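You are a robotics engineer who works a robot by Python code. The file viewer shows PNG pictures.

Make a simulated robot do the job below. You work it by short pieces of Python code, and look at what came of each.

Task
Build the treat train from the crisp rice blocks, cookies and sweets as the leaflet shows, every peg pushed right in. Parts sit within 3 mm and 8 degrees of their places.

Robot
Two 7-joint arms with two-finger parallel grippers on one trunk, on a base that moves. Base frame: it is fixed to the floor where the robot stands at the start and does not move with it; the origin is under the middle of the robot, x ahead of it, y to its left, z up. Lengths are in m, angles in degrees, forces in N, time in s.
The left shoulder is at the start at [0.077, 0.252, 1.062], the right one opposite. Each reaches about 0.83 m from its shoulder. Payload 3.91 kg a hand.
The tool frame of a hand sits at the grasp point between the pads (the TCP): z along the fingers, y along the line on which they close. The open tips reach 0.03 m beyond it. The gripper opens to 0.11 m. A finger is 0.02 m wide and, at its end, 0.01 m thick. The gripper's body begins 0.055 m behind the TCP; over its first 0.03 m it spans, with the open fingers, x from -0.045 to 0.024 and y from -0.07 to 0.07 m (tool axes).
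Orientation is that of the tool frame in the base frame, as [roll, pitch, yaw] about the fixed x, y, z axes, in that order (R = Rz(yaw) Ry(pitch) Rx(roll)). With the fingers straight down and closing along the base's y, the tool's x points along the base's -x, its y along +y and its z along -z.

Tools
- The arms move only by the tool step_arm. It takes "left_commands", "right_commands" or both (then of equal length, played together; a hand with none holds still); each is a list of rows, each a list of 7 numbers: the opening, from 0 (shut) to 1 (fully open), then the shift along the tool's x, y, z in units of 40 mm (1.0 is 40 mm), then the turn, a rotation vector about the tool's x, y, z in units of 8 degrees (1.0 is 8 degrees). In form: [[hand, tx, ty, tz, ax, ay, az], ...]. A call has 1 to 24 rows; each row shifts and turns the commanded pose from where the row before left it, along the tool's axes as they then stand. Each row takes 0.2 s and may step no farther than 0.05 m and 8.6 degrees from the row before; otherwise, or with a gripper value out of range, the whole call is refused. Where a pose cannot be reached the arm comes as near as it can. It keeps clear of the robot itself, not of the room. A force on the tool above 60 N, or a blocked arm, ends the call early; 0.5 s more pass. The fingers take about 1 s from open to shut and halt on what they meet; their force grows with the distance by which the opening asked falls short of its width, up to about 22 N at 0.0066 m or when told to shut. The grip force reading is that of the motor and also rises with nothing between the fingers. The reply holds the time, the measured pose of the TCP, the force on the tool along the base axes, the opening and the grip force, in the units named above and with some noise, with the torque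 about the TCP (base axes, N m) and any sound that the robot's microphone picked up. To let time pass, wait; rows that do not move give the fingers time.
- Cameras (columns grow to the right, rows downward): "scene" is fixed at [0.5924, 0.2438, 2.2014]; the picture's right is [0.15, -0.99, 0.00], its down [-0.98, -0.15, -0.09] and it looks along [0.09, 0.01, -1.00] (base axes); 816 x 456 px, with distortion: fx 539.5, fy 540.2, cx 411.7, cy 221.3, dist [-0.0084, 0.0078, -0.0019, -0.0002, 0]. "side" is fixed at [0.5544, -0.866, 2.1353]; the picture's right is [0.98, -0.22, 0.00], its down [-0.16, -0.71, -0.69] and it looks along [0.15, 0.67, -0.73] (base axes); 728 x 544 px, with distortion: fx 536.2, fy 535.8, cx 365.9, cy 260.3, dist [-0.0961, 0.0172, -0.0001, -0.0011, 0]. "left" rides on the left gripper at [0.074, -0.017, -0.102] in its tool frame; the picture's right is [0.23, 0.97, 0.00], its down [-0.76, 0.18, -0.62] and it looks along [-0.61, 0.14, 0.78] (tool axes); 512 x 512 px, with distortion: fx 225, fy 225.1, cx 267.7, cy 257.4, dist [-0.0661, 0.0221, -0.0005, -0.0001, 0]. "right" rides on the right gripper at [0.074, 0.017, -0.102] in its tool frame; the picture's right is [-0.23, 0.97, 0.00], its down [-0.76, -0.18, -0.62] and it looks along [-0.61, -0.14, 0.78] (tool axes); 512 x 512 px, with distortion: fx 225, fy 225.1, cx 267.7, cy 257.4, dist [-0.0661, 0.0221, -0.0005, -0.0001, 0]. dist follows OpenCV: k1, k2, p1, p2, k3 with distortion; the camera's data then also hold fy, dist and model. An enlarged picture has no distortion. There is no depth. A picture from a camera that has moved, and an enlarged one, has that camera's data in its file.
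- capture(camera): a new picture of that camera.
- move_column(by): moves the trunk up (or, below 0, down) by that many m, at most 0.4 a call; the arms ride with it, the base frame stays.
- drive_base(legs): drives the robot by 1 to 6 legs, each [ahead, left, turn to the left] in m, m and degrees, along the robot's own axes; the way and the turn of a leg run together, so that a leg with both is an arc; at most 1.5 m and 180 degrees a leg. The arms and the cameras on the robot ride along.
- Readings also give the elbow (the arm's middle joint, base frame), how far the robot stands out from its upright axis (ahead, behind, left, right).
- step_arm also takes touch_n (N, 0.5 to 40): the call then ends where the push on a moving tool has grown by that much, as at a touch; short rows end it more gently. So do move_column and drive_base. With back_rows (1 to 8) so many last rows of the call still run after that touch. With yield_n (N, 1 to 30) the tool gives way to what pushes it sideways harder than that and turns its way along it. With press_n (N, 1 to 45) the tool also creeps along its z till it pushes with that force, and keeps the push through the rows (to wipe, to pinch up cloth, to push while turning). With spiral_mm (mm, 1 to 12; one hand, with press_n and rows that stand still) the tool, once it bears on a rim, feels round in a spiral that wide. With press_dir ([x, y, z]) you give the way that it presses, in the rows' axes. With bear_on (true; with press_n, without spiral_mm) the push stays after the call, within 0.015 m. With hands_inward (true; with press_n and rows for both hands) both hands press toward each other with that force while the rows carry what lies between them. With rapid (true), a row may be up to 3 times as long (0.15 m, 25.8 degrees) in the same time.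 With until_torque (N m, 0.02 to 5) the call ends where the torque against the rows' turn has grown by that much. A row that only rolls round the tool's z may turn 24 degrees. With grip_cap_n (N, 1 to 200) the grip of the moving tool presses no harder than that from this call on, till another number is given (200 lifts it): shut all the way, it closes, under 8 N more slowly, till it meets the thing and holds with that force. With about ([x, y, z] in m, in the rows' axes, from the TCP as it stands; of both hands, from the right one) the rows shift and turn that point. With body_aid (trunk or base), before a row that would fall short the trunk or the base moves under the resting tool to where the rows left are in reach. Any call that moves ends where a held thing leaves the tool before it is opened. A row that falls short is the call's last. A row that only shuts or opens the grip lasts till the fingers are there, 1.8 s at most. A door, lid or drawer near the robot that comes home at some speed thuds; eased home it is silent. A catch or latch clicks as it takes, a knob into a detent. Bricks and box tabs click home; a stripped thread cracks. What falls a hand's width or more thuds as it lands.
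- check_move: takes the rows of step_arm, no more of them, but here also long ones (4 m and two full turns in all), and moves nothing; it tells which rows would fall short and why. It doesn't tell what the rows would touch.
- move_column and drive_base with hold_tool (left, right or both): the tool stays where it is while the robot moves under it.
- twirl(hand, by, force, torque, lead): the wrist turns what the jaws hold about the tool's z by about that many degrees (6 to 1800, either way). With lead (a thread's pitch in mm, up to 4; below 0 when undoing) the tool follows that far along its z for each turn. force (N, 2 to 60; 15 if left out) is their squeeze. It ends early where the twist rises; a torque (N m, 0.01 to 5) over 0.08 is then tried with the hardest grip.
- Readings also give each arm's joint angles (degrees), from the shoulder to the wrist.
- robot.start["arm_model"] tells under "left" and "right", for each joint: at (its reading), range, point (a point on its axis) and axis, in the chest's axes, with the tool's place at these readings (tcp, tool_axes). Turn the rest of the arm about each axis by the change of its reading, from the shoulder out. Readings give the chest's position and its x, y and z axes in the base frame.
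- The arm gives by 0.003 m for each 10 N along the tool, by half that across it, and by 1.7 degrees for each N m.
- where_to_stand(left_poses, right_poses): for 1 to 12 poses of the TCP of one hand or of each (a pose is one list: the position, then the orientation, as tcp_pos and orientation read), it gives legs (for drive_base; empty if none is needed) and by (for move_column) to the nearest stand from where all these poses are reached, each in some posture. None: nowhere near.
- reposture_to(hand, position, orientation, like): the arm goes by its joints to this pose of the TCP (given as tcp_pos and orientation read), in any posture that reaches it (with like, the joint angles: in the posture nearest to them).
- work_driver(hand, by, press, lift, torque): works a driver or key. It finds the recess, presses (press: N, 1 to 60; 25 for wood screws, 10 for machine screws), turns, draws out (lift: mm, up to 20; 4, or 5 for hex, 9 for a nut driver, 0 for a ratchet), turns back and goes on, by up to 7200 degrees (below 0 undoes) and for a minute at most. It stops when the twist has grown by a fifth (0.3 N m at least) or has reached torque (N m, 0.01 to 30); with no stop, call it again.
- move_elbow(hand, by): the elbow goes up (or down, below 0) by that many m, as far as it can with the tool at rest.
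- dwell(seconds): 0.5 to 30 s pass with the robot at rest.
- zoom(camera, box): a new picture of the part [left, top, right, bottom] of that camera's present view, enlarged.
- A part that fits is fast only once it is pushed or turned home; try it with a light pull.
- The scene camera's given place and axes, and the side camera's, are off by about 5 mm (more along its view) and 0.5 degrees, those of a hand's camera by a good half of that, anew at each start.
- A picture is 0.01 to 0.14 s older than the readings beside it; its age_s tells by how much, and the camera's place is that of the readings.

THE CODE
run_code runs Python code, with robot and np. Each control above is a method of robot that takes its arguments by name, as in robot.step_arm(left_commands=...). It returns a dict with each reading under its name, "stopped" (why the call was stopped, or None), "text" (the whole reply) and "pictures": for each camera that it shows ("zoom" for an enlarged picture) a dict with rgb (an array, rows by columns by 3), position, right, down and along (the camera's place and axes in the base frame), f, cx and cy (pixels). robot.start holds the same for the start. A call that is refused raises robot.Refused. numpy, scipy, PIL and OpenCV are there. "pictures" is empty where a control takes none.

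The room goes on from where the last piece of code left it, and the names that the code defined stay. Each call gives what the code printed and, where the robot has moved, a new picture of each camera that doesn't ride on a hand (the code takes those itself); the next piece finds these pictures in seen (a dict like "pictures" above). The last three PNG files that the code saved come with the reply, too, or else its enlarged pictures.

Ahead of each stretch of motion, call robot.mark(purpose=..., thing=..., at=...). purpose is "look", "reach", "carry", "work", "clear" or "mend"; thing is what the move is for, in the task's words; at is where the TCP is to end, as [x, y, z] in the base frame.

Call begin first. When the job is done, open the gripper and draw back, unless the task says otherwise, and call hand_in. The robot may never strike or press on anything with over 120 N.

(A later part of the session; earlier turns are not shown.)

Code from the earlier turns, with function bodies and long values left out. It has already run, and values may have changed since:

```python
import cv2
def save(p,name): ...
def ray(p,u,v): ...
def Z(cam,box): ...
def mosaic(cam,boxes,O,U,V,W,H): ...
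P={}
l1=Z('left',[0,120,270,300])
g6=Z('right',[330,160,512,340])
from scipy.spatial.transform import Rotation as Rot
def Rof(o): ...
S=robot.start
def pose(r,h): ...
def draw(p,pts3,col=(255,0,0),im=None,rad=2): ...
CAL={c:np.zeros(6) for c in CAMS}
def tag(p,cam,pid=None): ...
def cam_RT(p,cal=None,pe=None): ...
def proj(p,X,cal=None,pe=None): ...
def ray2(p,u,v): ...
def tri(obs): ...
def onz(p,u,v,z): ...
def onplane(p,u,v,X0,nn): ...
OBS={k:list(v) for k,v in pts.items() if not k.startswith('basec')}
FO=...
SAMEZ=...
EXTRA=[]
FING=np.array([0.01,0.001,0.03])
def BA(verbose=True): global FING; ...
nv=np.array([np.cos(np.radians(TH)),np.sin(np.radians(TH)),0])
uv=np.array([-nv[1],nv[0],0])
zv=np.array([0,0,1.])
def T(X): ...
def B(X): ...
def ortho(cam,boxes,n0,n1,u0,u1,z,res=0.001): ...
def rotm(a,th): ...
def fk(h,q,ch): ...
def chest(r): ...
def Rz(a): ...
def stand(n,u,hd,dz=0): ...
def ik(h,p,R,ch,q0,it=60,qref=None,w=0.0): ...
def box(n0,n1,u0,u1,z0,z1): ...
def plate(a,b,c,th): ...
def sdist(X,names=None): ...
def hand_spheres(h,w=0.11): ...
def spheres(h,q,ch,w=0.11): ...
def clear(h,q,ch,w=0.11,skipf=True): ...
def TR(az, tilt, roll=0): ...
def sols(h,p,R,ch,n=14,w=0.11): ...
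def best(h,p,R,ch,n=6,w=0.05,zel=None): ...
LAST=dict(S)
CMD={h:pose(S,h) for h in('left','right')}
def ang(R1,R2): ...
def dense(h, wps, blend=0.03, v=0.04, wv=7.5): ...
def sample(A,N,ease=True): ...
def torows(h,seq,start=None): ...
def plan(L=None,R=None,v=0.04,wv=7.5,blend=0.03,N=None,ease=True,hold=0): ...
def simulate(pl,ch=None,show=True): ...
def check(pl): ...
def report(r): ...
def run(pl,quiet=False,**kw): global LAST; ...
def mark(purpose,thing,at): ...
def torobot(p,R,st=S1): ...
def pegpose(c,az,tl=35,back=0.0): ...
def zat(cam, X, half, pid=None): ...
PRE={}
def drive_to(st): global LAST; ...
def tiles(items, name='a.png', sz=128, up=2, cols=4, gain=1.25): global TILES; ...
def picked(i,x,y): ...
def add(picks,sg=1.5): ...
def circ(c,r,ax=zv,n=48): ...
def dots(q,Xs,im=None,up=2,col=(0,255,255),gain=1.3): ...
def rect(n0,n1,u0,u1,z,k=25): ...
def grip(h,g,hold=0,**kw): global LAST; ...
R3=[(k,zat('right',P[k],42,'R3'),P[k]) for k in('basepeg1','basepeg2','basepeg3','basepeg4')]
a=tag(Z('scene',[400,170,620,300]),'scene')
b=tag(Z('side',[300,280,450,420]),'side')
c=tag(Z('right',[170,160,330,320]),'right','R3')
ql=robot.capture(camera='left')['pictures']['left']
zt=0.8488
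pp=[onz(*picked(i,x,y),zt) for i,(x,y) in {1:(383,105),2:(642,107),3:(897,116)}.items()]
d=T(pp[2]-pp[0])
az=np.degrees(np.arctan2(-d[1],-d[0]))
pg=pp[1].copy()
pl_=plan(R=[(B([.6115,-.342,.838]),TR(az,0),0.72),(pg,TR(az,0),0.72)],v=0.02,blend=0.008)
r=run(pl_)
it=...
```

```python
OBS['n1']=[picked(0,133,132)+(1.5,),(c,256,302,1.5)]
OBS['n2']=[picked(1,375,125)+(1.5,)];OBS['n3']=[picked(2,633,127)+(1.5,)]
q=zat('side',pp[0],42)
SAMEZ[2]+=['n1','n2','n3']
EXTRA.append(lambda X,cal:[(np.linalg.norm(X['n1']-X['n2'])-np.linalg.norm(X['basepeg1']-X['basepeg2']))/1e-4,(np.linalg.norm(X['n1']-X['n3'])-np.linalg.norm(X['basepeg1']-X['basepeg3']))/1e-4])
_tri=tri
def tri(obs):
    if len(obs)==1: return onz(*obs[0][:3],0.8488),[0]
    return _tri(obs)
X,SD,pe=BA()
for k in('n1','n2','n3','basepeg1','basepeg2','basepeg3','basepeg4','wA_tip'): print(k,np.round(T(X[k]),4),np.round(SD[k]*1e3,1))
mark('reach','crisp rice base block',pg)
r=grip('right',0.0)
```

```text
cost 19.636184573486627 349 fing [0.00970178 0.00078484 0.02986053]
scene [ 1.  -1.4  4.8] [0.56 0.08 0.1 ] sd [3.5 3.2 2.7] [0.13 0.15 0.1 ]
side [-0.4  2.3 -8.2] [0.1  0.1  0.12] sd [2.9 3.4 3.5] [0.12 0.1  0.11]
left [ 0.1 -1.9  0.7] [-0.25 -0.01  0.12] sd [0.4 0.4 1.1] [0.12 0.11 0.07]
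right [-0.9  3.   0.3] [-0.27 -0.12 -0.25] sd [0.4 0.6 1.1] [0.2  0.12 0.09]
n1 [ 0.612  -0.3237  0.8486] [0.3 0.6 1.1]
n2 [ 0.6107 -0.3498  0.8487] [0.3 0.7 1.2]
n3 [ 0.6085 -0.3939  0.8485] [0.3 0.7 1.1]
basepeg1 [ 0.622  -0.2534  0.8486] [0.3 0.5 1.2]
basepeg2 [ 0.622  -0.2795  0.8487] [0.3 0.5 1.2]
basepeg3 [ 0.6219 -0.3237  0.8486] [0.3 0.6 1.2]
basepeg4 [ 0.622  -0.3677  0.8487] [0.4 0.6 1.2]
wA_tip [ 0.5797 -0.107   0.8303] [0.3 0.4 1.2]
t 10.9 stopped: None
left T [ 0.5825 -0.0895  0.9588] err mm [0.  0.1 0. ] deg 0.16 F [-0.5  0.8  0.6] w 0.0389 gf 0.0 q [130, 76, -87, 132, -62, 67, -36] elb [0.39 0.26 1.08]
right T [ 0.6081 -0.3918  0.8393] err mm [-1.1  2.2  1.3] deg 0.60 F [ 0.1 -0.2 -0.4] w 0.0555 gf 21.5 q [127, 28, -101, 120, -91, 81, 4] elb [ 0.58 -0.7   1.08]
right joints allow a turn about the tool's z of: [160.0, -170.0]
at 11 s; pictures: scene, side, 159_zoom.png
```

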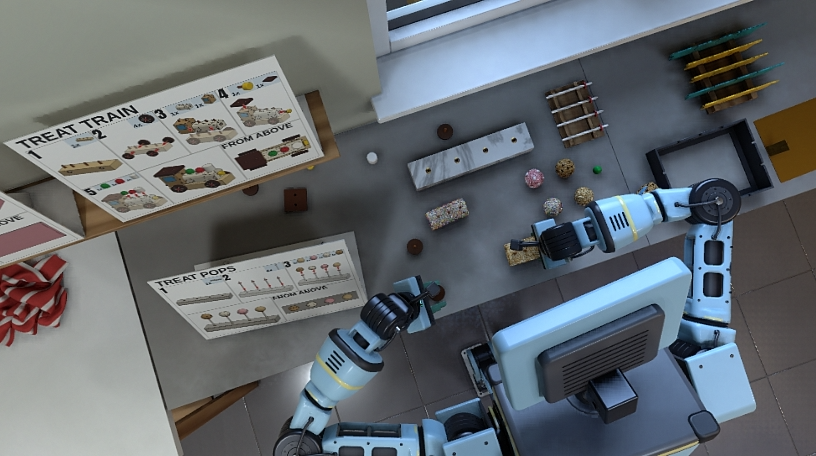

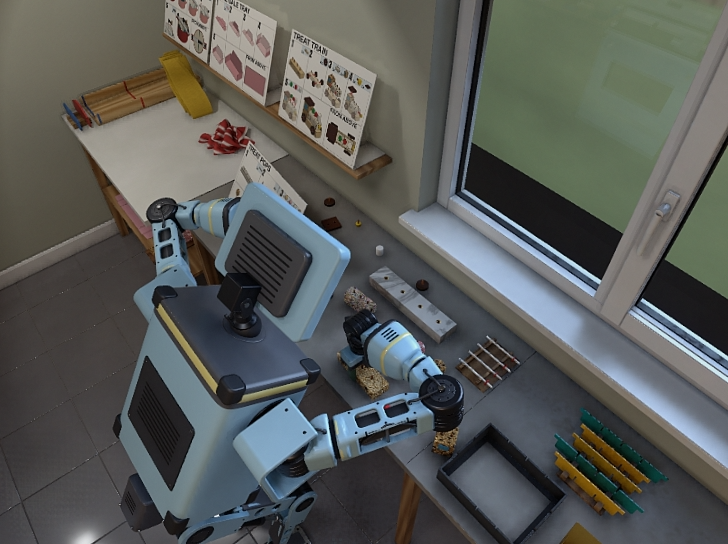

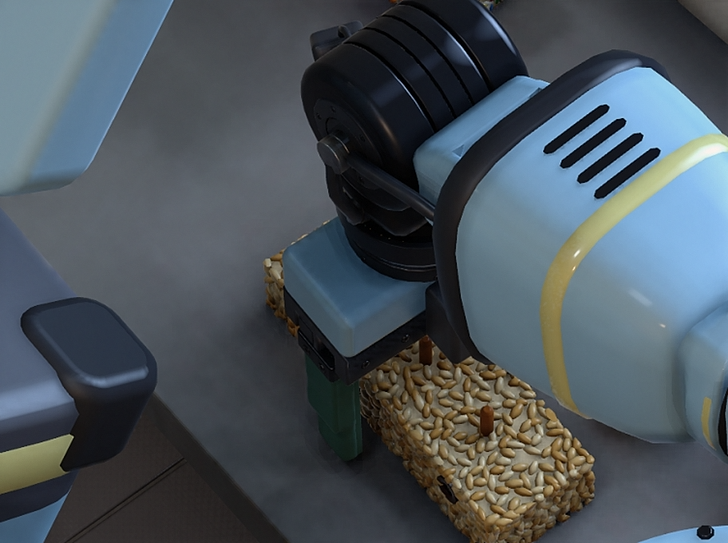

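```python
LOG=[]
_run=run
def run(pl,quiet=False,**kw):
    r0=LAST;c0=dict(CMD);r=_run(pl,quiet,**kw);LOG.append((r0,c0,pl,kw,r));return r
CMD['right']=pose(LAST,'right');p0,R0=CMD['right']
pe_=B([.62,-.275,.8393]);Re=Rz(-87.2)@R0
print(T(Re[:,0]))
pl_=plan(R=[(p0+zv*0.016+uv*0.004,R0,0),(pe_+zv*0.016,Re,0),(pe_,Re,0)],v=0.03,blend=0.02)
simulate(pl_)
mark('carry','crisp rice base block',pe_)
r=run(pl_)
save(robot.capture(camera='right')['pictures']['right'],'a.png');save(robot.capture(camera='left')['pictures']['left'],'b.png')
```

```text
[ 0.99995827 -0.00589269 -0.00698126]
right 15 rows; clearance (0.049, 'balls', 'hand1', 0) ik err 0.0002 [127, 8, -100, 102, -87, 80, 94] elbow [ 0.61 -0.58  1.08]
t 14.4 stopped: None
left T [ 0.5825 -0.0896  0.9589] err mm [0.  0.  0.1] deg 0.16 F [-1.1 -0.9  0. ] w 0.0389 gf 0.0 q [130, 76, -87, 132, -62, 67, -36] elb [0.39 0.26 1.08]
right T [ 0.6213 -0.2752  0.8397] err mm [ 1.3 -0.2  0.4] deg 0.30 F [ 0.1  0.4 -1.1] w 0.0555 gf 21.5 q [127, 8, -100, 102, -87, 80, 94] elb [ 0.61 -0.58  1.08]
right joints allow a turn about the tool's z of: [80.0, -260.0]
at 14 s; pictures: scene, side, a.png, b.png
```

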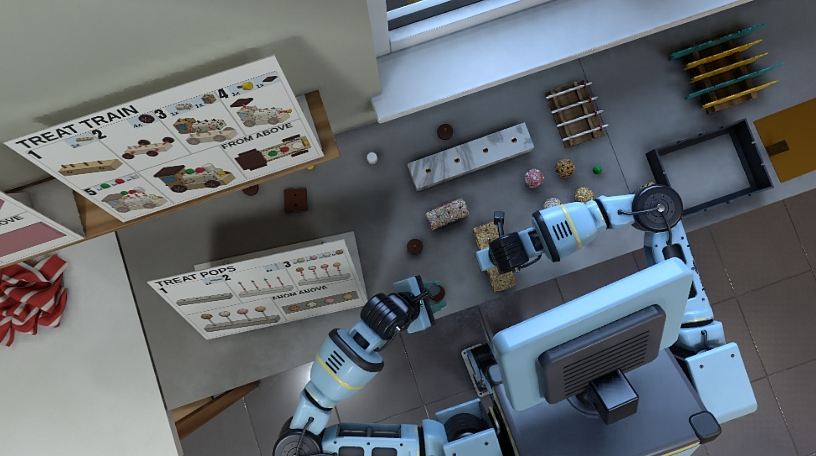

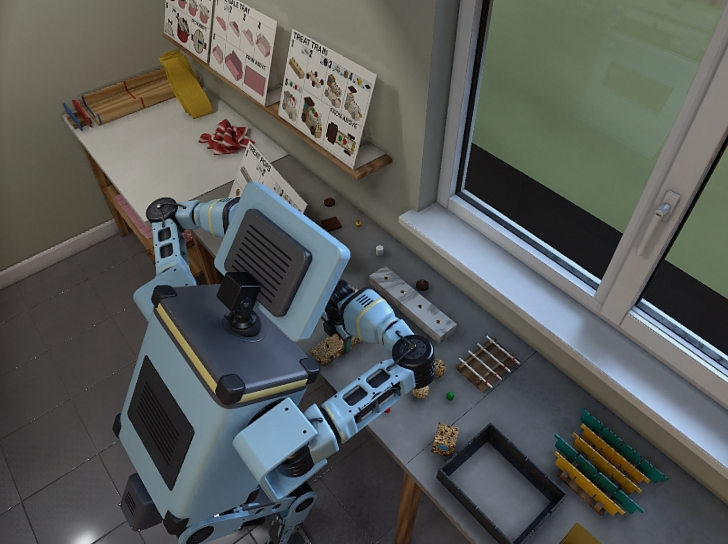

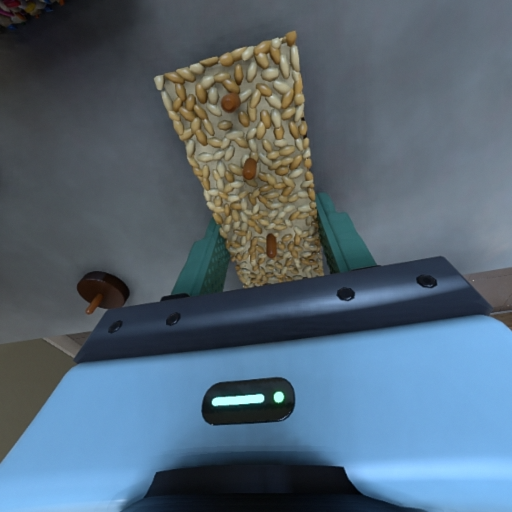

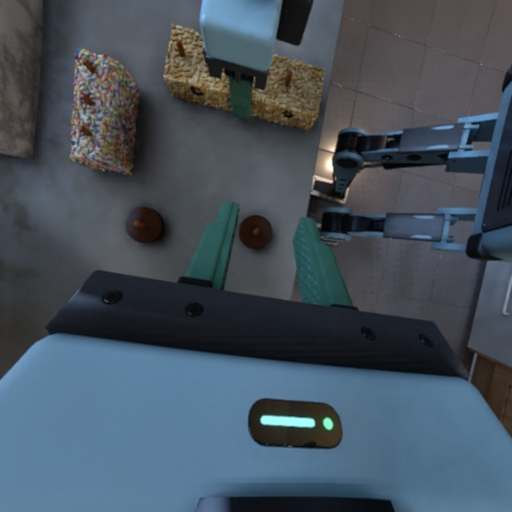

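```python
pc=B([.6195,-.2752,.8486])
H1=zat('left',B([.6215+.052,-.247,.821]),42,'L5');H2=zat('left',B([.6215-.052,-.247,.821]),42,'L5');H3=zat('left',B([.6215,-.24,.815]),42,'L5')
save(np.hstack([cv2.resize(H1['rgb'],None,fx=1.5,fy=1.5,interpolation=cv2.INTER_CUBIC),cv2.resize(H2['rgb'],None,fx=1.5,fy=1.5,interpolation=cv2.INTER_CUBIC)]),'b.png')
pR,RR=pose(LAST,'right')
fo=[pR+RR@np.array([sx*0.0097,sy*(0.0555/2+dy),0.03]) for sx in(-1,1) for sy in(-1,) for dy in(0,0.01)]
save(dots(H3,fo),'c.png')
m1=pc+nv*0.0703;m2=pc+nv*0.0443;m4=pc-nv*0.044
it=[('m1',zat('right',m1,42,'R5'),m1),('m2',zat('right',m2,42,'R5'),m2),('m3',zat('right',pc,42,'R5'),pc),('wB_tip',zat('right',P['wB_tip'],42,'R5'),P['wB_tip']),
 ('m1',zat('left',m1,42,'L5'),m1),('m4',zat('left',m4,42,'L5'),m4),('wA_tip',zat('left',P['wA_tip'],42,'L5'),P['wA_tip']),('wA_tip',zat('right',P['wA_tip'],42,'R5'),P['wA_tip'])]
tiles(it,'a.png',sz=128,up=2)
```

```text
at 14 s; pictures: b.png, c.png, a.png
```

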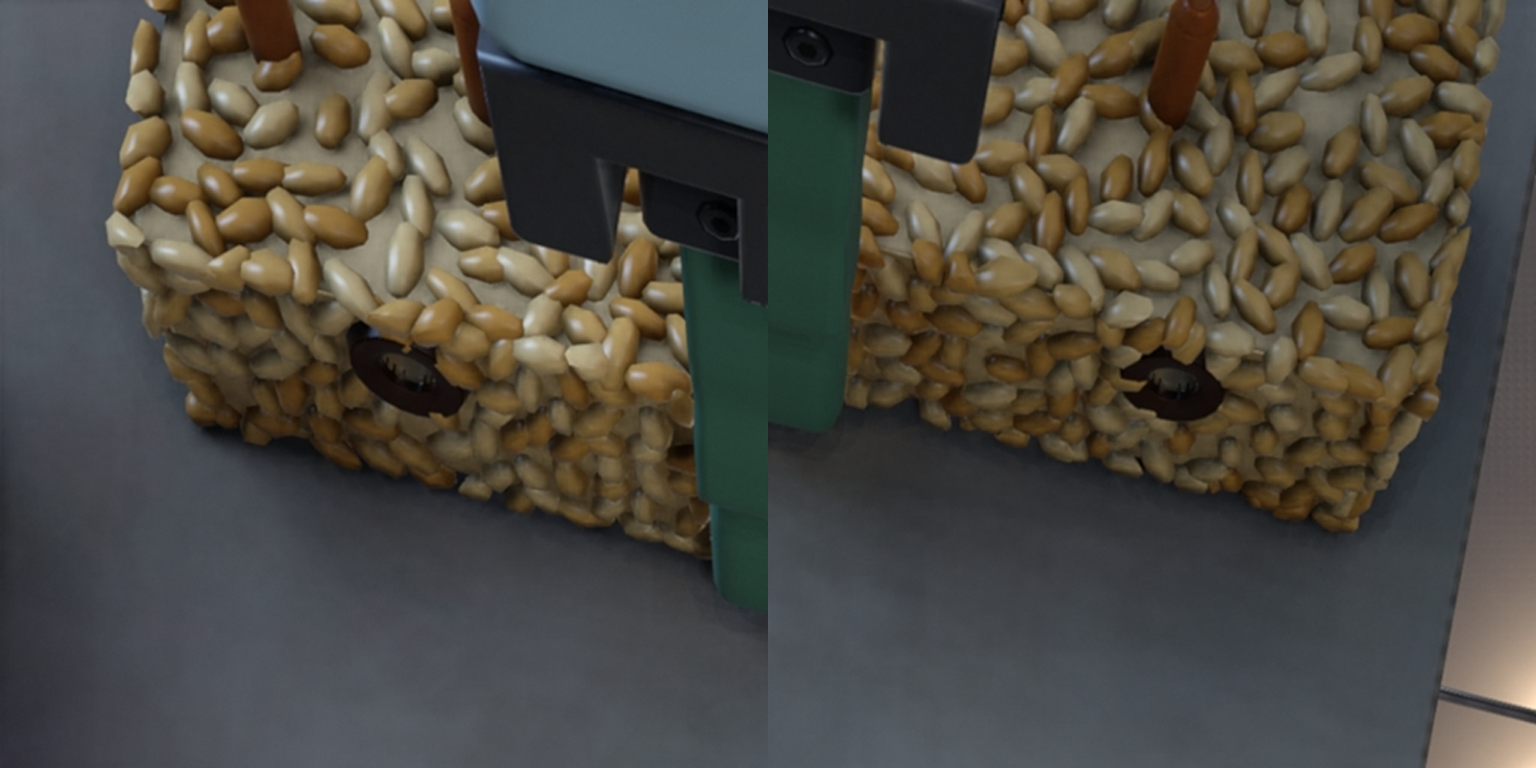

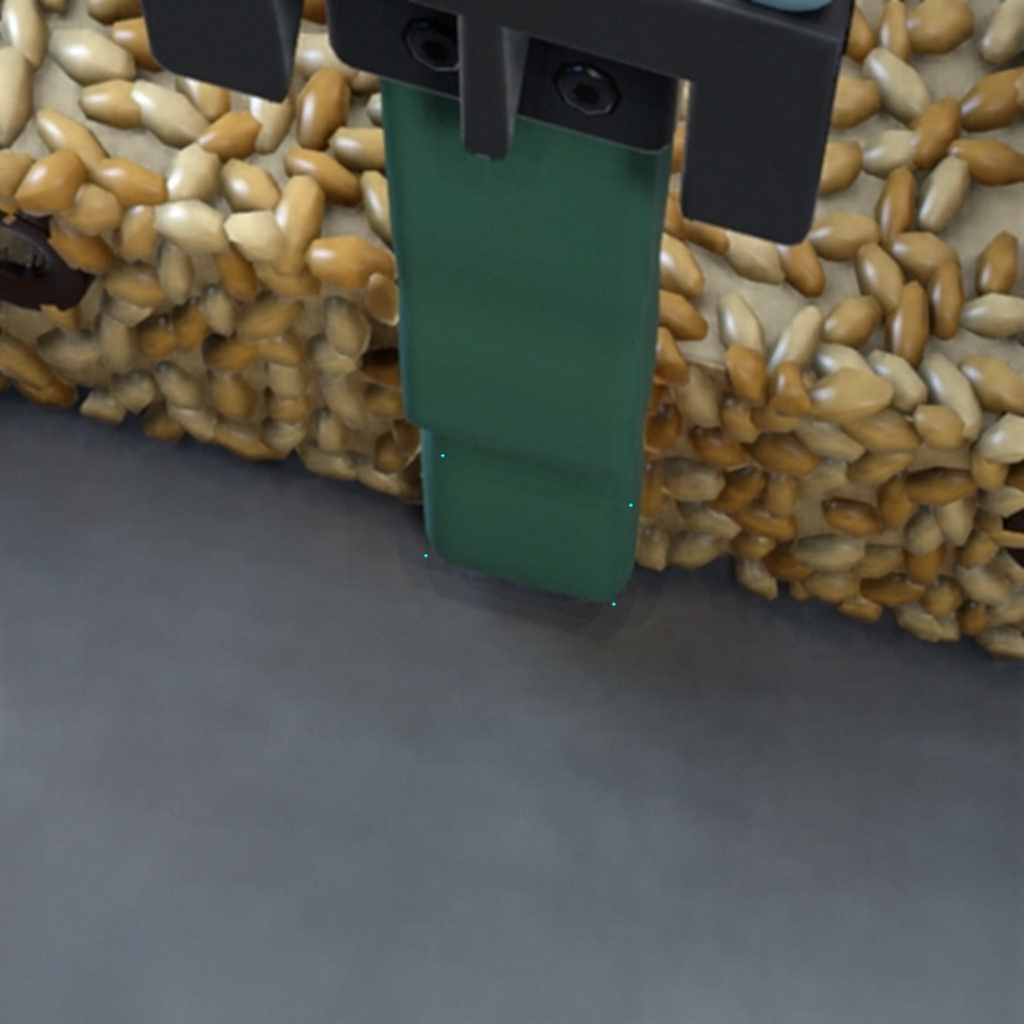

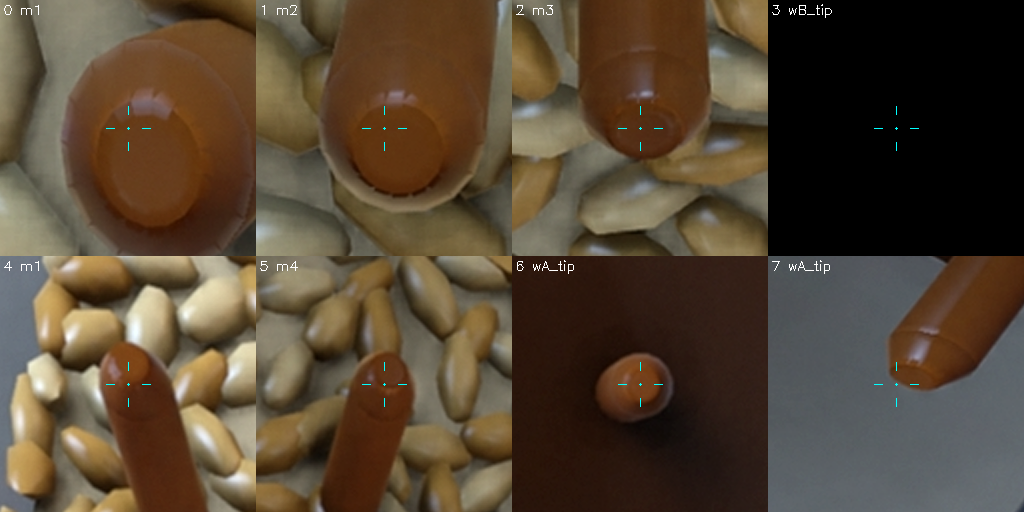

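```python
add({0:(150,165),1:(398,150),2:(645,133),4:(127,367),5:(387,370),6:(644,383),7:(920,376)},1.5)
SAMEZ.append(['m1','m2','m3','m4'])
def dist(X,a,b): return np.linalg.norm(X[a]-X[b])
EXTRA.append(lambda X,cal:[(dist(X,'m1','m%d'%i)-dist(X,'basepeg1','basepeg%d'%i))/1e-4 for i in(2,3,4)]+[np.cross(X['m4']-X['m1'],X['m%d'%i]-X['m1'])[2]/0.114/1e-4 for i in(2,3)]+[(X['m3'][2]-X['n3'][2]-0.0003)/5e-4])
X,SD,pe=BA()
for k in('m1','m2','m3','m4','basepeg1','basepeg2','basepeg3','basepeg4','wA_tip','wB_tip'): print(k,np.round(T(X[k]),4),np.round(SD[k]*1e3,1))
ax=(P['m1']-P['m4']);ax[2]=0;ax/=np.linalg.norm(ax);lat=np.cross(zv,ax);print(T(ax))
for hw in(0.027,0.028,0.029):
    for q,u,v in((H1,408/1.5,373/1.5),(H2,(1172-768)/1.5,383/1.5)):
        Y=onplane(q,u,v,P['m3']+lat*hw,lat);print(hw,np.round([(Y-P['m3'])@ax,Y[2]],4))
# side camera view of the same sockets at the start
q=PRE['base'][1];a0=(P['basepeg1']-P['basepeg4']);a0[2]=0;a0/=np.linalg.norm(a0);l0=np.cross(zv,a0)
for hw in(0.027,0.028,0.029):
    for u,v in((501/2,477/2),(786/2,779/2)):
        Y=onplane(q,u,v,P['basepeg3']+l0*hw,l0);print('side',hw,np.round([(Y-P['basepeg3'])@a0,Y[2]],4))
```

```text
cost 25.226291583649598 385 fing [0.0097895  0.00125015 0.0298554 ]
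scene [ 1.  -1.3  4.9] [0.56 0.08 0.11] sd [3.5 3.2 2.6] [0.13 0.15 0.09]
side [-1.1  1.3 -7.1] [0.09 0.11 0.12] sd [2.9 3.3 3.4] [0.11 0.1  0.11]
left [-0.1 -2.  -0.4] [-0.34  0.06  0.15] sd [0.3 0.4 0.8] [0.1  0.1  0.06]
right [-0.5  2.6 -1.3] [-0.51 -0.25 -0.3 ] sd [0.4 0.6 0.8] [0.2  0.11 0.08]
m1 [ 0.6898 -0.2758  0.8498] [0.4 0.3 0.7]
m2 [ 0.6638 -0.2757  0.8497] [0.4 0.3 0.7]
m3 [ 0.6197 -0.2756  0.8496] [0.4 0.3 0.7]
m4 [ 0.5755 -0.2755  0.85  ] [0.4 0.3 0.8]
basepeg1 [ 0.6219 -0.2531  0.8498] [0.3 0.4 0.8]
basepeg2 [ 0.6219 -0.2791  0.8499] [0.3 0.4 0.8]
basepeg3 [ 0.6218 -0.3232  0.8498] [0.3 0.4 0.8]
basepeg4 [ 0.6218 -0.3674  0.8499] [0.3 0.4 0.8]
wA_tip [ 0.5796 -0.1069  0.831 ] [0.2 0.3 0.8]
wB_tip [ 0.7102 -0.092   0.8313] [0.4 0.4 0.9]
[ 0.99999518 -0.00310631  0.        ]
0.027 [0.0519 0.8225]
0.027 [-0.0524  0.8227]
0.028 [0.0514 0.8242]
0.028 [-0.0522  0.8244]
0.029 [0.0509 0.826 ]
0.029 [-0.052   0.8261]
side 0.027 [0.0522 0.822 ]
side 0.027 [-0.0517  0.8206]
side 0.028 [0.0507 0.8247]
side 0.028 [-0.053   0.8232]
side 0.029 [0.0493 0.8273]
side 0.029 [-0.0543  0.8258]
at 14 s; pictures: none, as the robot has not moved
```

```python
ZT=0.800;WT=0.011;WR=0.021;WP=0.020
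BL=dict(c=P['m3']*[1,1,0]+zv*ZT,ax=ax.copy())
def pickpose(c,az,tl=35,d=0.003,clr=0.002):
    # c: centre of the face that carries the peg; the finger's low corner is d before the peg and clr over the face
    R=TR(az,tl);hv=B([np.cos(np.radians(az)),np.sin(np.radians(az)),0])
    return c+zv*clr-hv*d-R@np.array([-0.01,0,0.03]),R
def rimpose(c,az,tl=35,h=0.0015,r1=-0.001):
    # c: centre of the face that carries the peg (peg points to azimuth az); the finger's forward corner stays h behind that face
    R=TR(az,tl);hv=B([np.cos(np.radians(az)),np.sin(np.radians(az)),0])
    return c-hv*h+zv*r1-R@np.array([0.01,0,0.03]),R
wA=P['wA_tip']*[1,1,0]+zv*(ZT+WT)
pA,RA=pickpose(wA,-90)
HO=B([.568,-.327,.885])
pB,RB=rimpose(HO,90)
mark('clear','crisp rice base block',pe_)
r=grip('right',0.70)
p0,R0=CMD['right']
pl_=plan(L=[(pA-RA[:,2]*0.05+zv*0.01,RA,0.22),(pA-RA[:,2]*0.010,RA,0.22)],R=[(p0+zv*0.065,R0,0.70),(pB-RB[:,2]*0.04+zv*0.005,RB,0.56)])
simulate(pl_);check(pl_)
mark('reach','first cookie wheel',pA)
r=run(pl_)
save(robot.capture(camera='right')['pictures']['right'],'a.png');save(robot.capture(camera='left')['pictures']['left'],'b.png')
```

```text
t 14.9 stopped: None
left T [ 0.5824 -0.0894  0.9588] err mm [-0.   0.1  0. ] deg 0.30 F [-0.8  0.2  0. ] w 0.0389 gf 0.1 q [130, 76, -87, 132, -62, 67, -36] elb [0.39 0.26 1.08]
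right T [ 0.6212 -0.2751  0.8397] err mm [ 1.2 -0.1  0.4] deg 0.30 F [-0.1  0.2  0.3] w 0.0765 gf 0.0 q [127, 8, -100, 102, -87, 80, 94] elb [ 0.61 -0.58  1.08]
right joints allow a turn about the tool's z of: [80.0, -260.0]
left 17 rows; clearance (0.064, 'pops', 'hand8', 9) ik err 0.0001 [118, 77, -97, 133, -76, 54, -41] elbow [0.39 0.26 1.05]
right 17 rows; clearance (0.083, 'balls', 'hand1', 8) ik err 0.0002 [123, 48, -83, 135, -83, 60, -4] elbow [ 0.52 -0.79  1.07]
every row is in reach
t 18.8 stopped: None
left T [ 0.58   -0.0893  0.8529] err mm [ 0.4 -0.2  1.4] deg 0.16 F [-0.  -0.4  0.5] w 0.0252 gf 0.1 q [118, 77, -97, 133, -76, 54, -41] elb [0.39 0.26 1.05]
right T [ 0.568  -0.3779  0.9403] err mm [-0.  -1.1 -0.3] deg 0.42 F [ 0.3 -1.   0. ] w 0.0618 gf 0.1 q [122, 48, -83, 135, -82, 60, -4] elb [ 0.52 -0.79  1.07]
left joints allow a turn about the tool's z of: [130.0, -210.0]|right joints allow a turn about the tool's z of: [180.0, -170.0]
at 19 s; pictures: scene, side, a.png, b.png
```

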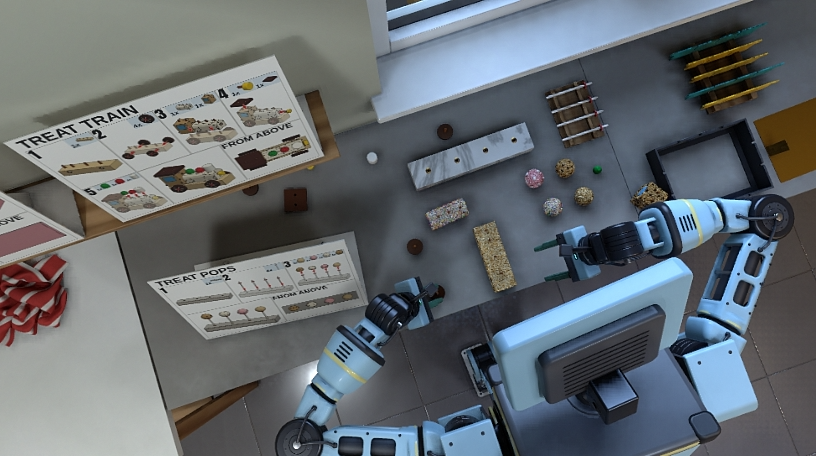

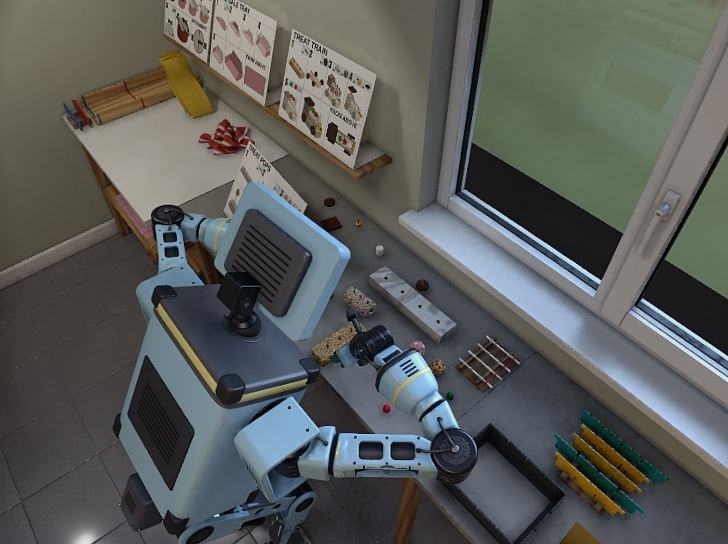

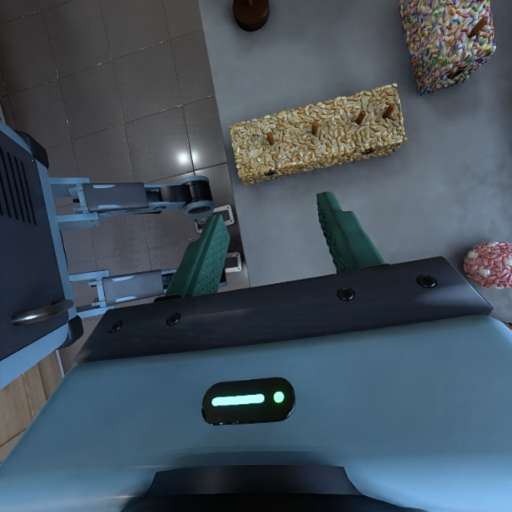

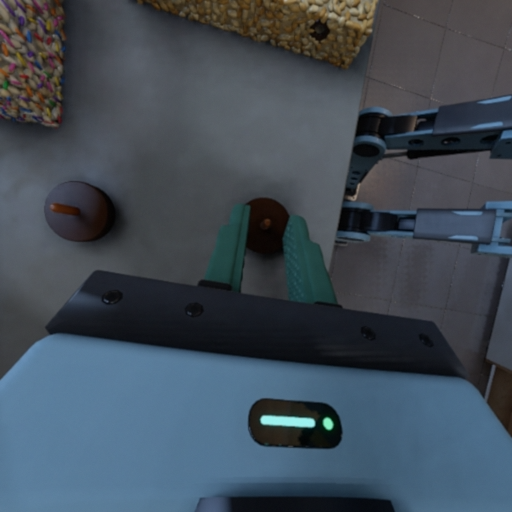

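```python
def bp(s,l=0,z=0): return BL['c']+BL['ax']*s+np.cross(zv,BL['ax'])*l+zv*z
it=[(k,zat('right',P[k],42,'R6'),P[k]) for k in('m1','m2','m3','m4','wA_tip')]
it+=[(k,zat('left',P[k],42,'L6'),P[k]) for k in('wA_tip','wB_tip')]
it+=[('boil3',zat('right',P['boil3'],42,'R6'),P['boil3'])]
hl=bp(-.052,.027,.022)
it+=[('hFL',zat('left',hl,42,'L6'),hl),('hFL',H2,hl)]+[(k,zat('right',X_,42,'R6'),X_) for k,X_ in(('hFR',bp(-.052,-.027,.022)),('hRR',bp(.052,-.027,.022)))]
tiles(it,'a.png',sz=128,up=2,gain=1.6)
save(dots(it[8][1],circ(hl,0.0065,uv,16),gain=2),'b.png')
q=zat('left',wA,45,'L6');save(dots(q,np.vstack([circ(wA,0.021),[P['wA_tip']]]),gain=2),'c.png')
```

```text
at 19 s; pictures: a.png, b.png, c.png
```

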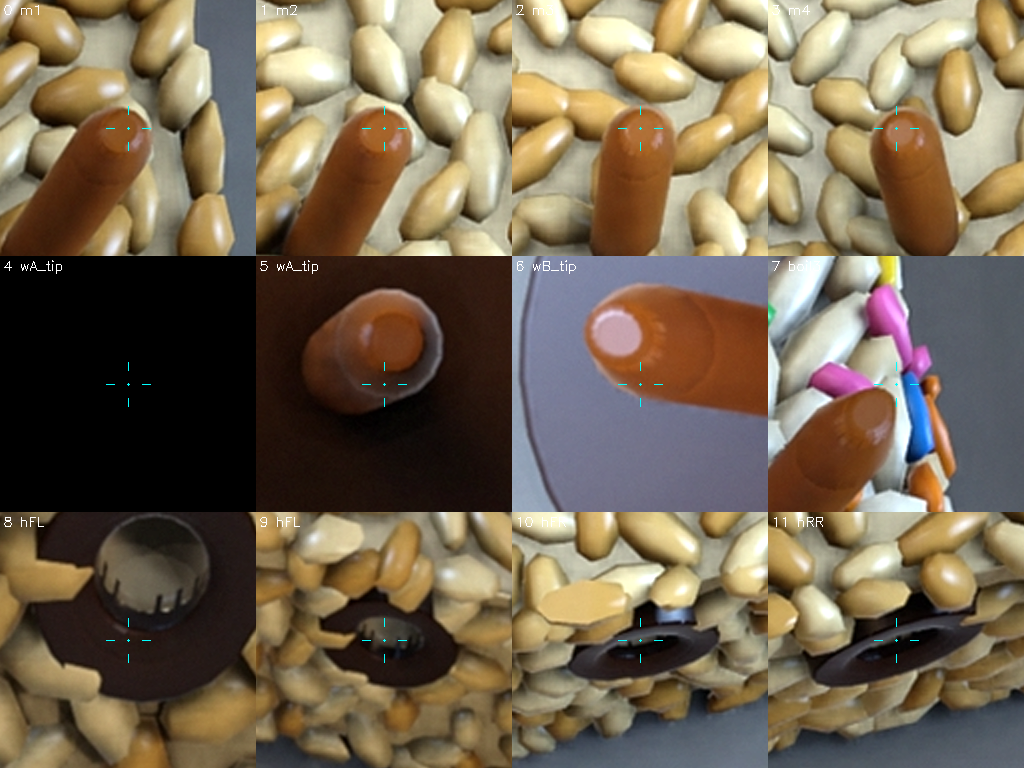

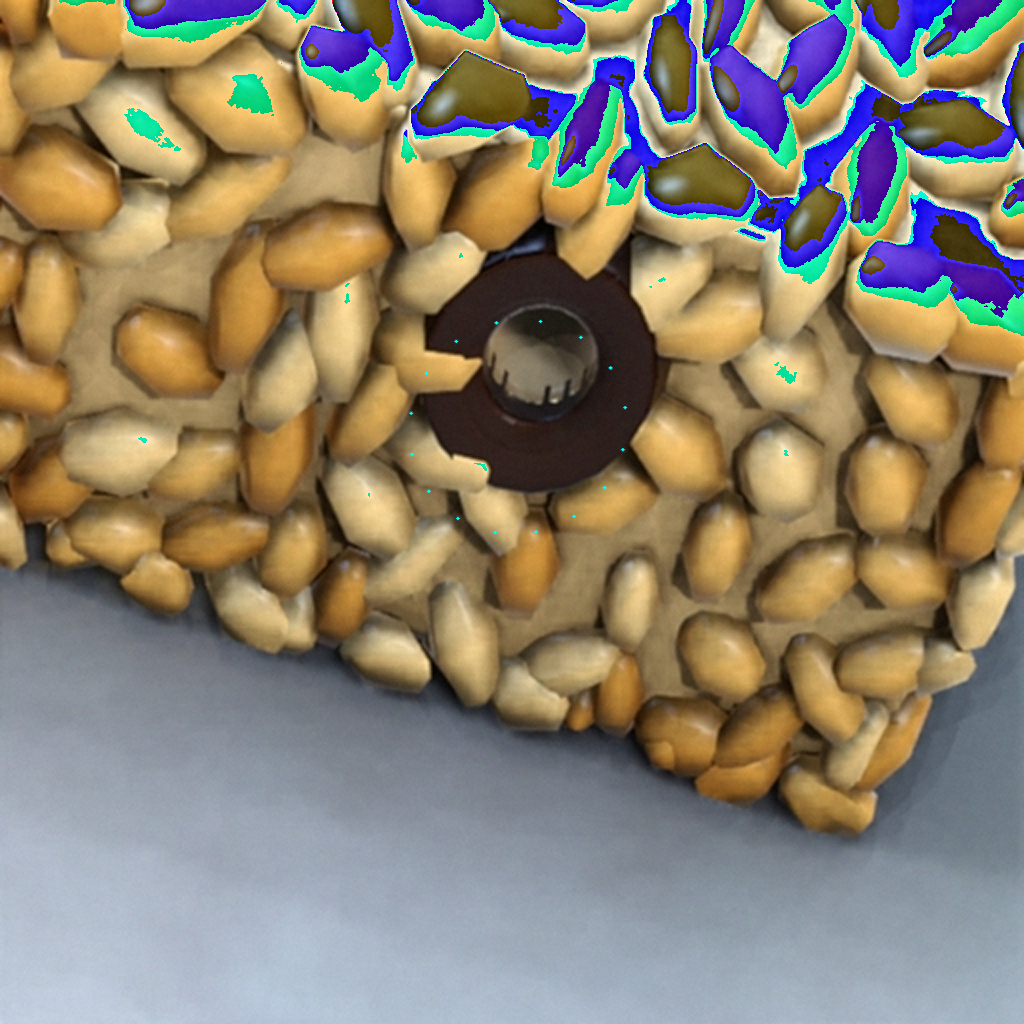

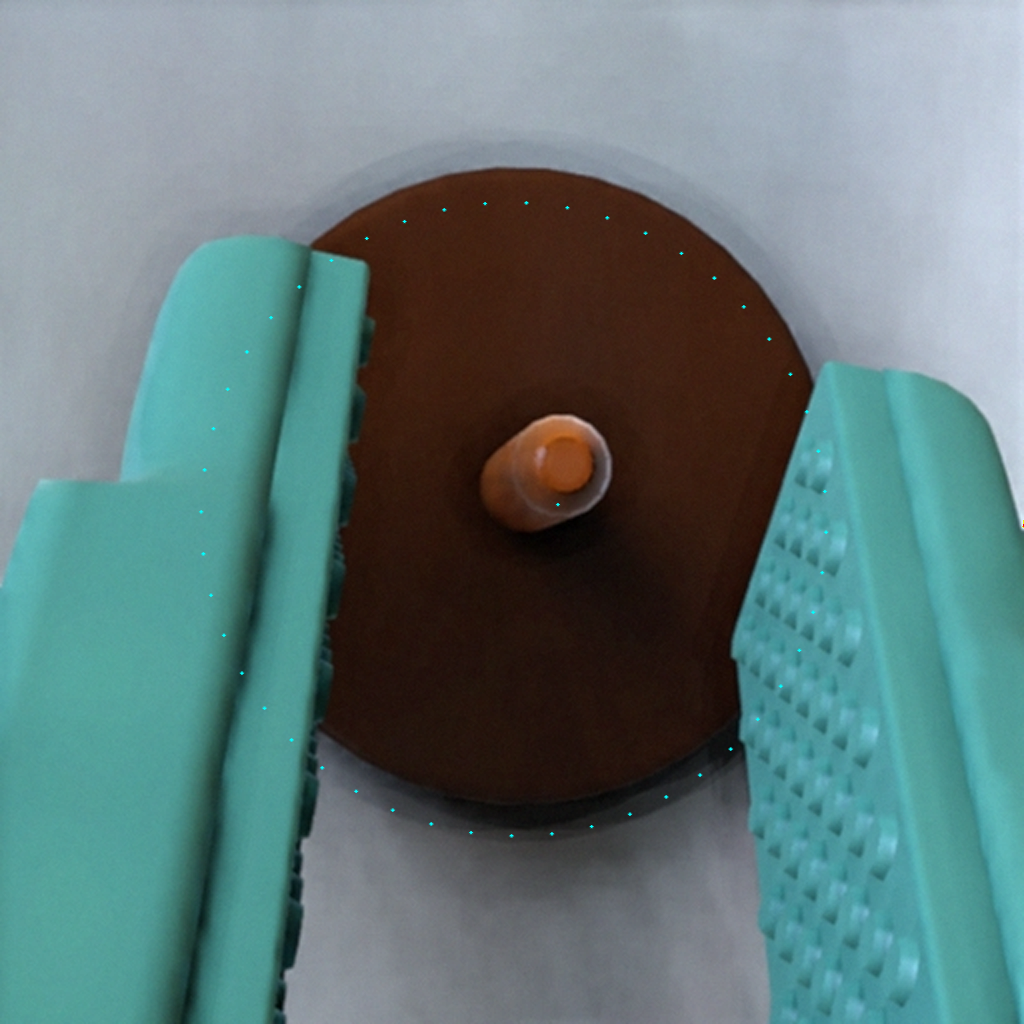

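```python
def mount(q,r,h):
    p,R=pose(r,h);Rc=np.stack([q['right'],q['down'],q['along']],1)
    return np.round(R.T@(q['position']-p)*1e3,2),np.round(np.degrees(Rot.from_matrix(R.T@Rc).as_rotvec()),2)
print(mount(l1,S,'left'),mount(q,LAST,'left'),q['age_s'],mount(H2,LOG[0][4],'left'))
print(mount(g6,S,'right'),mount(it[0][1],LAST,'right'))
print(LAST['text'])
for h in('left','right'):
    for r_ in [S,LOG[0][0],LOG[0][4],LOG[1][0],LOG[1][4]]:
        p_,R_,_,_=fk(h,np.radians(r_[h+'_joint angles']),chest(r_));pm,Rm=pose(r_,h)
        print(h,np.round(T(p_-pm)*1e3,1),np.round(np.degrees(T(Rot.from_matrix(R_@Rm.T).as_rotvec())),2))
print(T(onz(*picked(5,391,341),0.831)),T(onz(*picked(6,617,333),0.831)))
```

```text
(array([  72.8,  -17.1, -102.7]), array([-32.52, -25.81,  73.59])) (array([  75.94,  -16.59, -102.37]), array([-32.39, -25.68,  73.81])) 0.02 (array([  75.13,  -16.27, -103.26]), array([-32.46, -25.74,  73.79]))
(array([  74.17,   16.93, -102.4 ]), array([-27.52, -34.67,  98.82])) (array([  72.71,   17.67, -101.9 ]), array([-27.49, -34.47,  98.87]))
clock: 18.8
left_tcp_pos: [0.5559, 0.188, 0.8529]
left_orientation: [179.9, -35.1, -62.6]
left_ft_force: [0.2, -0.4, 0.5]
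left_torque: [0.0, 0.03, -0.02]
left_gripper_width: 0.0252
left_finger_force: 0.1
left_joint angles: [118.3, 76.6, -96.9, 133.0, -75.6, 54.3, -41.2]
left_elbow: [0.228, 0.4108, 1.0527]
right_tcp_pos: [0.6782, -0.0737, 0.9403]
right_orientation: [179.9, -35.4, 117.6]
right_ft_force: [0.7, -0.8, 0.0]
right_torque: [0.01, 0.01, -0.01]
right_gripper_width: 0.0618
right_finger_force: 0.1
right_joint angles: [122.3, 48.4, -82.8, 135.1, -82.5, 59.8, -4.2]
right_elbow: [0.823, -0.4611, 1.0664]
left joints allow a turn about the tool's z of: [130.0, -210.0]
right joints allow a turn about the tool's z of: [180.0, -170.0]
trunk travel left (down, up): [-0.325, 0.189]
robot x, y, heading: [0.3228, -0.182, 26.6]
stands out: [0.43, 0.311, 0.637, 0.548]
chest position: [0.3752, -0.1522, 1.0728]
chest axes: [[0.754, 0.3826, -0.5339], [-0.4525, 0.8918, 0.0], [0.4761, 0.2416, 0.8455]]
left [-0.2  0.  -0.9] [ 0.1   0.04 -0.01]
left [-1.2 -1.1  2.2] [-0.14 -0.06  0.12]
left [-0.7 -0.9  1.4] [-0.15 -0.03  0.1 ]
left [-0.8 -1.   1.5] [-0.15  0.05 -0.06]
left [-1.1 -0.8  0.1] [-0.04 -0.08 -0.03]
right [ 0.  -0.7 -0.1] [-0.04 -0.04 -0.04]
right [-1.  -0.8  0.4] [-0.04  0.02 -0.02]
right [-0.8  0.1 -0.3] [-0.03  0.05 -0.06]
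right [-0.8  0.   0.3] [-0.03  0.03 -0.05]
right [-0.2 -0.3  0.6] [-0.05  0.   -0.07]
[ 0.57963827 -0.10926617  0.831     ] [ 0.7117433  -0.09440417  0.831     ]
at 19 s; pictures: none, as the robot has not moved
```

```python
seenp={}
for k,v in OBS.items():
    for o in v:
        if o[0]['pid']: seenp.setdefault(o[0]['pid'],o[0])
for k,q_ in sorted(seenp.items()): print(k,q_['position'],q_['along'],q_['right'],q_['age_s'])
print(q['position'],q['along'],q['right'])
print('R5',mount(seenp['R5'],LOG[0][4],'right'),'R4',mount(seenp['R4'],LOG[0][0],'right'),'L2',mount(seenp['L2'],LOG[0][0],'left'))
print({k:v for k,v in ql.items() if k!='rgb'})
```

```text
L0 [0.4591 0.2368 1.1858] [ 0.6071  0.1425 -0.7818] [-0.2298  0.9733 -0.001 ] 0.023
L1 [0.3932 0.2203 1.0863] [-0.1413  0.0475 -0.9888] [-0.9739 -0.1862  0.1302] 0.034
L2 [0.5737 0.1939 1.0865] [-0.1476 -0.0195 -0.9888] [-0.7849 -0.6062  0.1291] 0.039
L5 [0.5737 0.1939 1.0866] [-0.1473 -0.0194 -0.9889] [-0.7849 -0.606   0.1287] 0.027
R0 [ 0.2638 -0.1213  1.1597] [ 0.609  -0.1415 -0.7805] [2.271e-01 9.738e-01 6.000e-04] 0.026
R2 [0.6874 0.0696 1.0529] [ 0.1461 -0.6079 -0.7805] [9.724e-01 2.335e-01 1.000e-04] 0.042
R3 [0.6838 0.0707 0.941 ] [ 0.1544 -0.6019 -0.7834] [ 9.683e-01  2.496e-01 -9.000e-04] 0.04
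R4 [0.7042 0.0054 0.9411] [ 0.1275 -0.6083 -0.7834] [0.9809 0.1945 0.0086] 0.037
R5 [0.7511 0.0609 0.9396] [-0.6094 -0.155  -0.7775] [ 0.242  -0.9703  0.0038] 0.03
[0.5723 0.1928 0.9803] [-0.147  -0.0264 -0.9888] [-0.7798 -0.612   0.1323]
R5 (array([  72.81,   16.56, -100.38]), array([-27.47, -34.55,  98.72])) R4 (array([  72.31,   16.13, -102.2 ]), array([-27.13, -34.13,  98.81])) L2 (array([  75.21,  -16.22, -103.21]), array([-32.48, -25.74,  73.77]))
{'position': array([0.5735, 0.194 , 1.0867]), 'right': array([-0.7848, -0.6063,  0.1284]), 'down': array([-0.6022,  0.795 ,  0.074 ]), 'along': array([-0.147 , -0.0192, -0.9889]), 'f': 225.0, 'cx': 267.7, 'cy': 257.4, 'fy': 225.1, 'dist': array([-0.0661,  0.0221, -0.0005, -0.0001,  0.    ]), 'model': 'radial', 'age_s': 0.036}
at 19 s; pictures: none, as the robot has not moved
```

```python
add({0:(122,135),1:(380,134),2:(641,130),3:(899,132),5:(391,341),6:(617,333),7:(872,409)},1.5)
add({8:(152,579),9:(388,645)},3.0)
SAVE=(dict(CAL),FING.copy())
X,SD,pe=BA();print({k:np.round(v[:3]*1e3,1).tolist() for k,v in pe.items()})
for k in('m3','wA_tip','wB_tip','hFL'): print(k,np.round(T(X[k]),4),[(o[0]['pid'] or o[0]['cam'],)+tuple(np.round(proj(o[0],X[k])-o[1:3]).astype(int).tolist()) for o in OBS[k]])
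TCPS={'L0':S['left_tcp_pos'],'R0':S['right_tcp_pos'],'L1':[0.3759,0.22,0.9594],'L2':[0.5581,0.1891,0.9589],'L5':[0.5581,0.1891,0.9589],'R2':B([0.6238,-0.3277,0.9495]),'R3':[0.7029,-0.0033,0.8386],'R4':LOG[0][0]['right_tcp_pos'],'R5':LOG[0][4]['right_tcp_pos'],'L6':LAST['left_tcp_pos'],'R6':LAST['right_tcp_pos']}
RM={'left':Rot.from_rotvec(np.radians([-32.46,-25.74,73.73])).as_matrix(),'right':Rot.from_rotvec(np.radians([-27.45,-34.5,98.82])).as_matrix()}
PM={'left':np.array([.074,-.017,-.102]),'right':np.array([.074,.017,-.102])}
allp={id(o[0]):o[0] for v in OBS.values() for o in v if o[0]['pid']};allp.update({id(o[0]):o[0] for o in FO})
DEV={}
for q_ in allp.values():
    q_.setdefault('pos0',np.array(q_['position']));Rc=np.stack([q_['right'],q_['down'],q_['along']],1);Rt=Rc@RM[q_['cam']].T
    q_['position']=np.array(TCPS[q_['pid']])+Rt@PM[q_['cam']];DEV[q_['pid']]=np.round(T(q_['pos0']-q_['position'])*1e3,1)
print(DEV)
X,SD,pe=BA();print({k:np.round(v[:3]*1e3,1).tolist() for k,v in pe.items()})
for k in('m3','wA_tip','wB_tip','hFL'): print(k,np.round(T(X[k]),4),[(o[0]['pid'] or o[0]['cam'],)+tuple(np.round(proj(o[0],X[k])-o[1:3]).astype(int).tolist()) for o in OBS[k]])
```

```text
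cost 48.99902312473216 415 fing [0.00975048 0.00106243 0.02958457]
scene [ 1.1 -1.1  7.8] [0.55 0.09 0.09] sd [3.5 3.2 2.5] [0.13 0.15 0.09]
side [-1.2  1.  -3.8] [0.07 0.11 0.1 ] sd [2.9 3.2 3. ] [0.11 0.1  0.1 ]
left [-0.2 -1.6  0.3] [-0.2   0.07  0.15] sd [0.3 0.4 0.7] [0.1  0.09 0.06]
right [-0.8  3.3 -1.3] [-0.28 -0.17 -0.31] sd [0.3 0.5 0.7] [0.14 0.09 0.07]
{'L0': [-0.1, 0.0, -0.0], 'L1': [0.0, -0.2, -0.1], 'L2': [-0.1, -0.1, 0.1], 'L5': [-0.0, -0.0, 0.0], 'L6': [-0.1, 1.4, 0.3], 'R0': [-0.0, 0.0, 0.0], 'R2': [-0.1, 0.1, 0.1], 'R3': [0.1, 0.0, 0.0], 'R4': [-0.1, -0.1, 0.0], 'R5': [-0.0, 0.0, -0.3], 'R6': [-0.1, -0.0, -0.1]}
m3 [ 0.6197 -0.2754  0.8501] [('R5', 0, 1), ('R6', 0, -1)]
wA_tip [ 0.5795 -0.1072  0.8311] [('scene', 1, 0), ('side', 0, 1), ('L0', 0, -2), ('R0', -1, 2), ('L2', -1, 0), ('L1', -1, -4), ('scene', 0, 1), ('side', 0, 1), ('L5', -1, -1), ('R5', -3, 2), ('L6', -2, 17)]
wB_tip [ 0.7098 -0.0924  0.8319] [('scene', 0, -1), ('side', 1, -1), ('L0', -1, 0), ('R0', -2, 3), ('L2', -1, -1), ('scene', 0, -1), ('side', 0, 0), ('L6', 5, 18)]
hFL [ 0.5677 -0.2455  0.8262] [('L6', -2, 19), ('L5', 1, 0)]
{'L0': array([ 1.2, -0.6,  0.8]), 'R2': array([ 0.2, -1.3,  1.6]), 'L2': array([-0.7, -0.4,  1.6]), 'R6': array([ 0.7, -1. , -0.8]), 'R0': array([-0.1, -0.3,  0.6]), 'L1': array([1.4, 2. , 0.9]), 'L5': array([-0.7, -0.4,  1.7]), 'R5': array([-1.3,  0.4, -1.5]), 'L6': array([-0.3, -1.6,  1.4]), 'R4': array([-0.7, -0.9, -0.4]), 'R3': array([0.2, 0.7, 0.2])}
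cost 46.13897630356702 415 fing [0.00964889 0.00046593 0.03013126]
scene [ 0.7 -0.8  8.7] [0.54 0.07 0.01] sd [3.4 3.2 2.5] [0.13 0.15 0.09]
side [-0.4  2.2 -3.4] [0.08 0.06 0.05] sd [2.9 3.3 3. ] [0.11 0.1  0.1 ]
left [-0.3 -0.   1.8] [0.01 0.09 0.11] sd [0.3 0.4 0.7] [0.09 0.09 0.06]
right [-1.5  3.2  1.2] [-0.22  0.02 -0.15] sd [0.3 0.5 0.7] [0.13 0.09 0.07]
{'L0': [0.0, 0.0, -0.0], 'L1': [-0.2, 0.4, -0.0], 'L2': [0.2, -0.1, -0.1], 'L5': [0.2, -0.2, -0.0], 'L6': [0.2, -0.0, 0.1], 'R0': [-0.0, -0.0, 0.0], 'R2': [0.0, 0.1, -0.2], 'R3': [0.2, -0.2, 0.0], 'R4': [-0.2, 0.1, 0.1], 'R5': [-0.3, 0.0, 0.1], 'R6': [0.2, 0.0, 0.1]}
m3 [ 0.6194 -0.2747  0.8486] [('R5', -5, 0), ('R6', 2, 1)]
wA_tip [ 0.5795 -0.1065  0.8292] [('scene', 1, 0), ('side', 0, 0), ('L0', 1, -2), ('R0', -1, -1), ('L2', 3, -2), ('L1', -4, 7), ('scene', 0, 1), ('side', 0, 0), ('L5', 3, -3), ('R5', -4, 0), ('L6', 3, -1)]
wB_tip [ 0.7096 -0.0915  0.8297] [('scene', 0, 0), ('side', 0, -1), ('L0', 0, 0), ('R0', -2, 0), ('L2', 1, -2), ('scene', 0, 0), ('side', 0, 0), ('L6', 6, 0)]
hFL [ 0.5678 -0.2448  0.8242] [('L6', 2, 1), ('L5', 4, -2)]
at 19 s; pictures: none, as the robot has not moved
```

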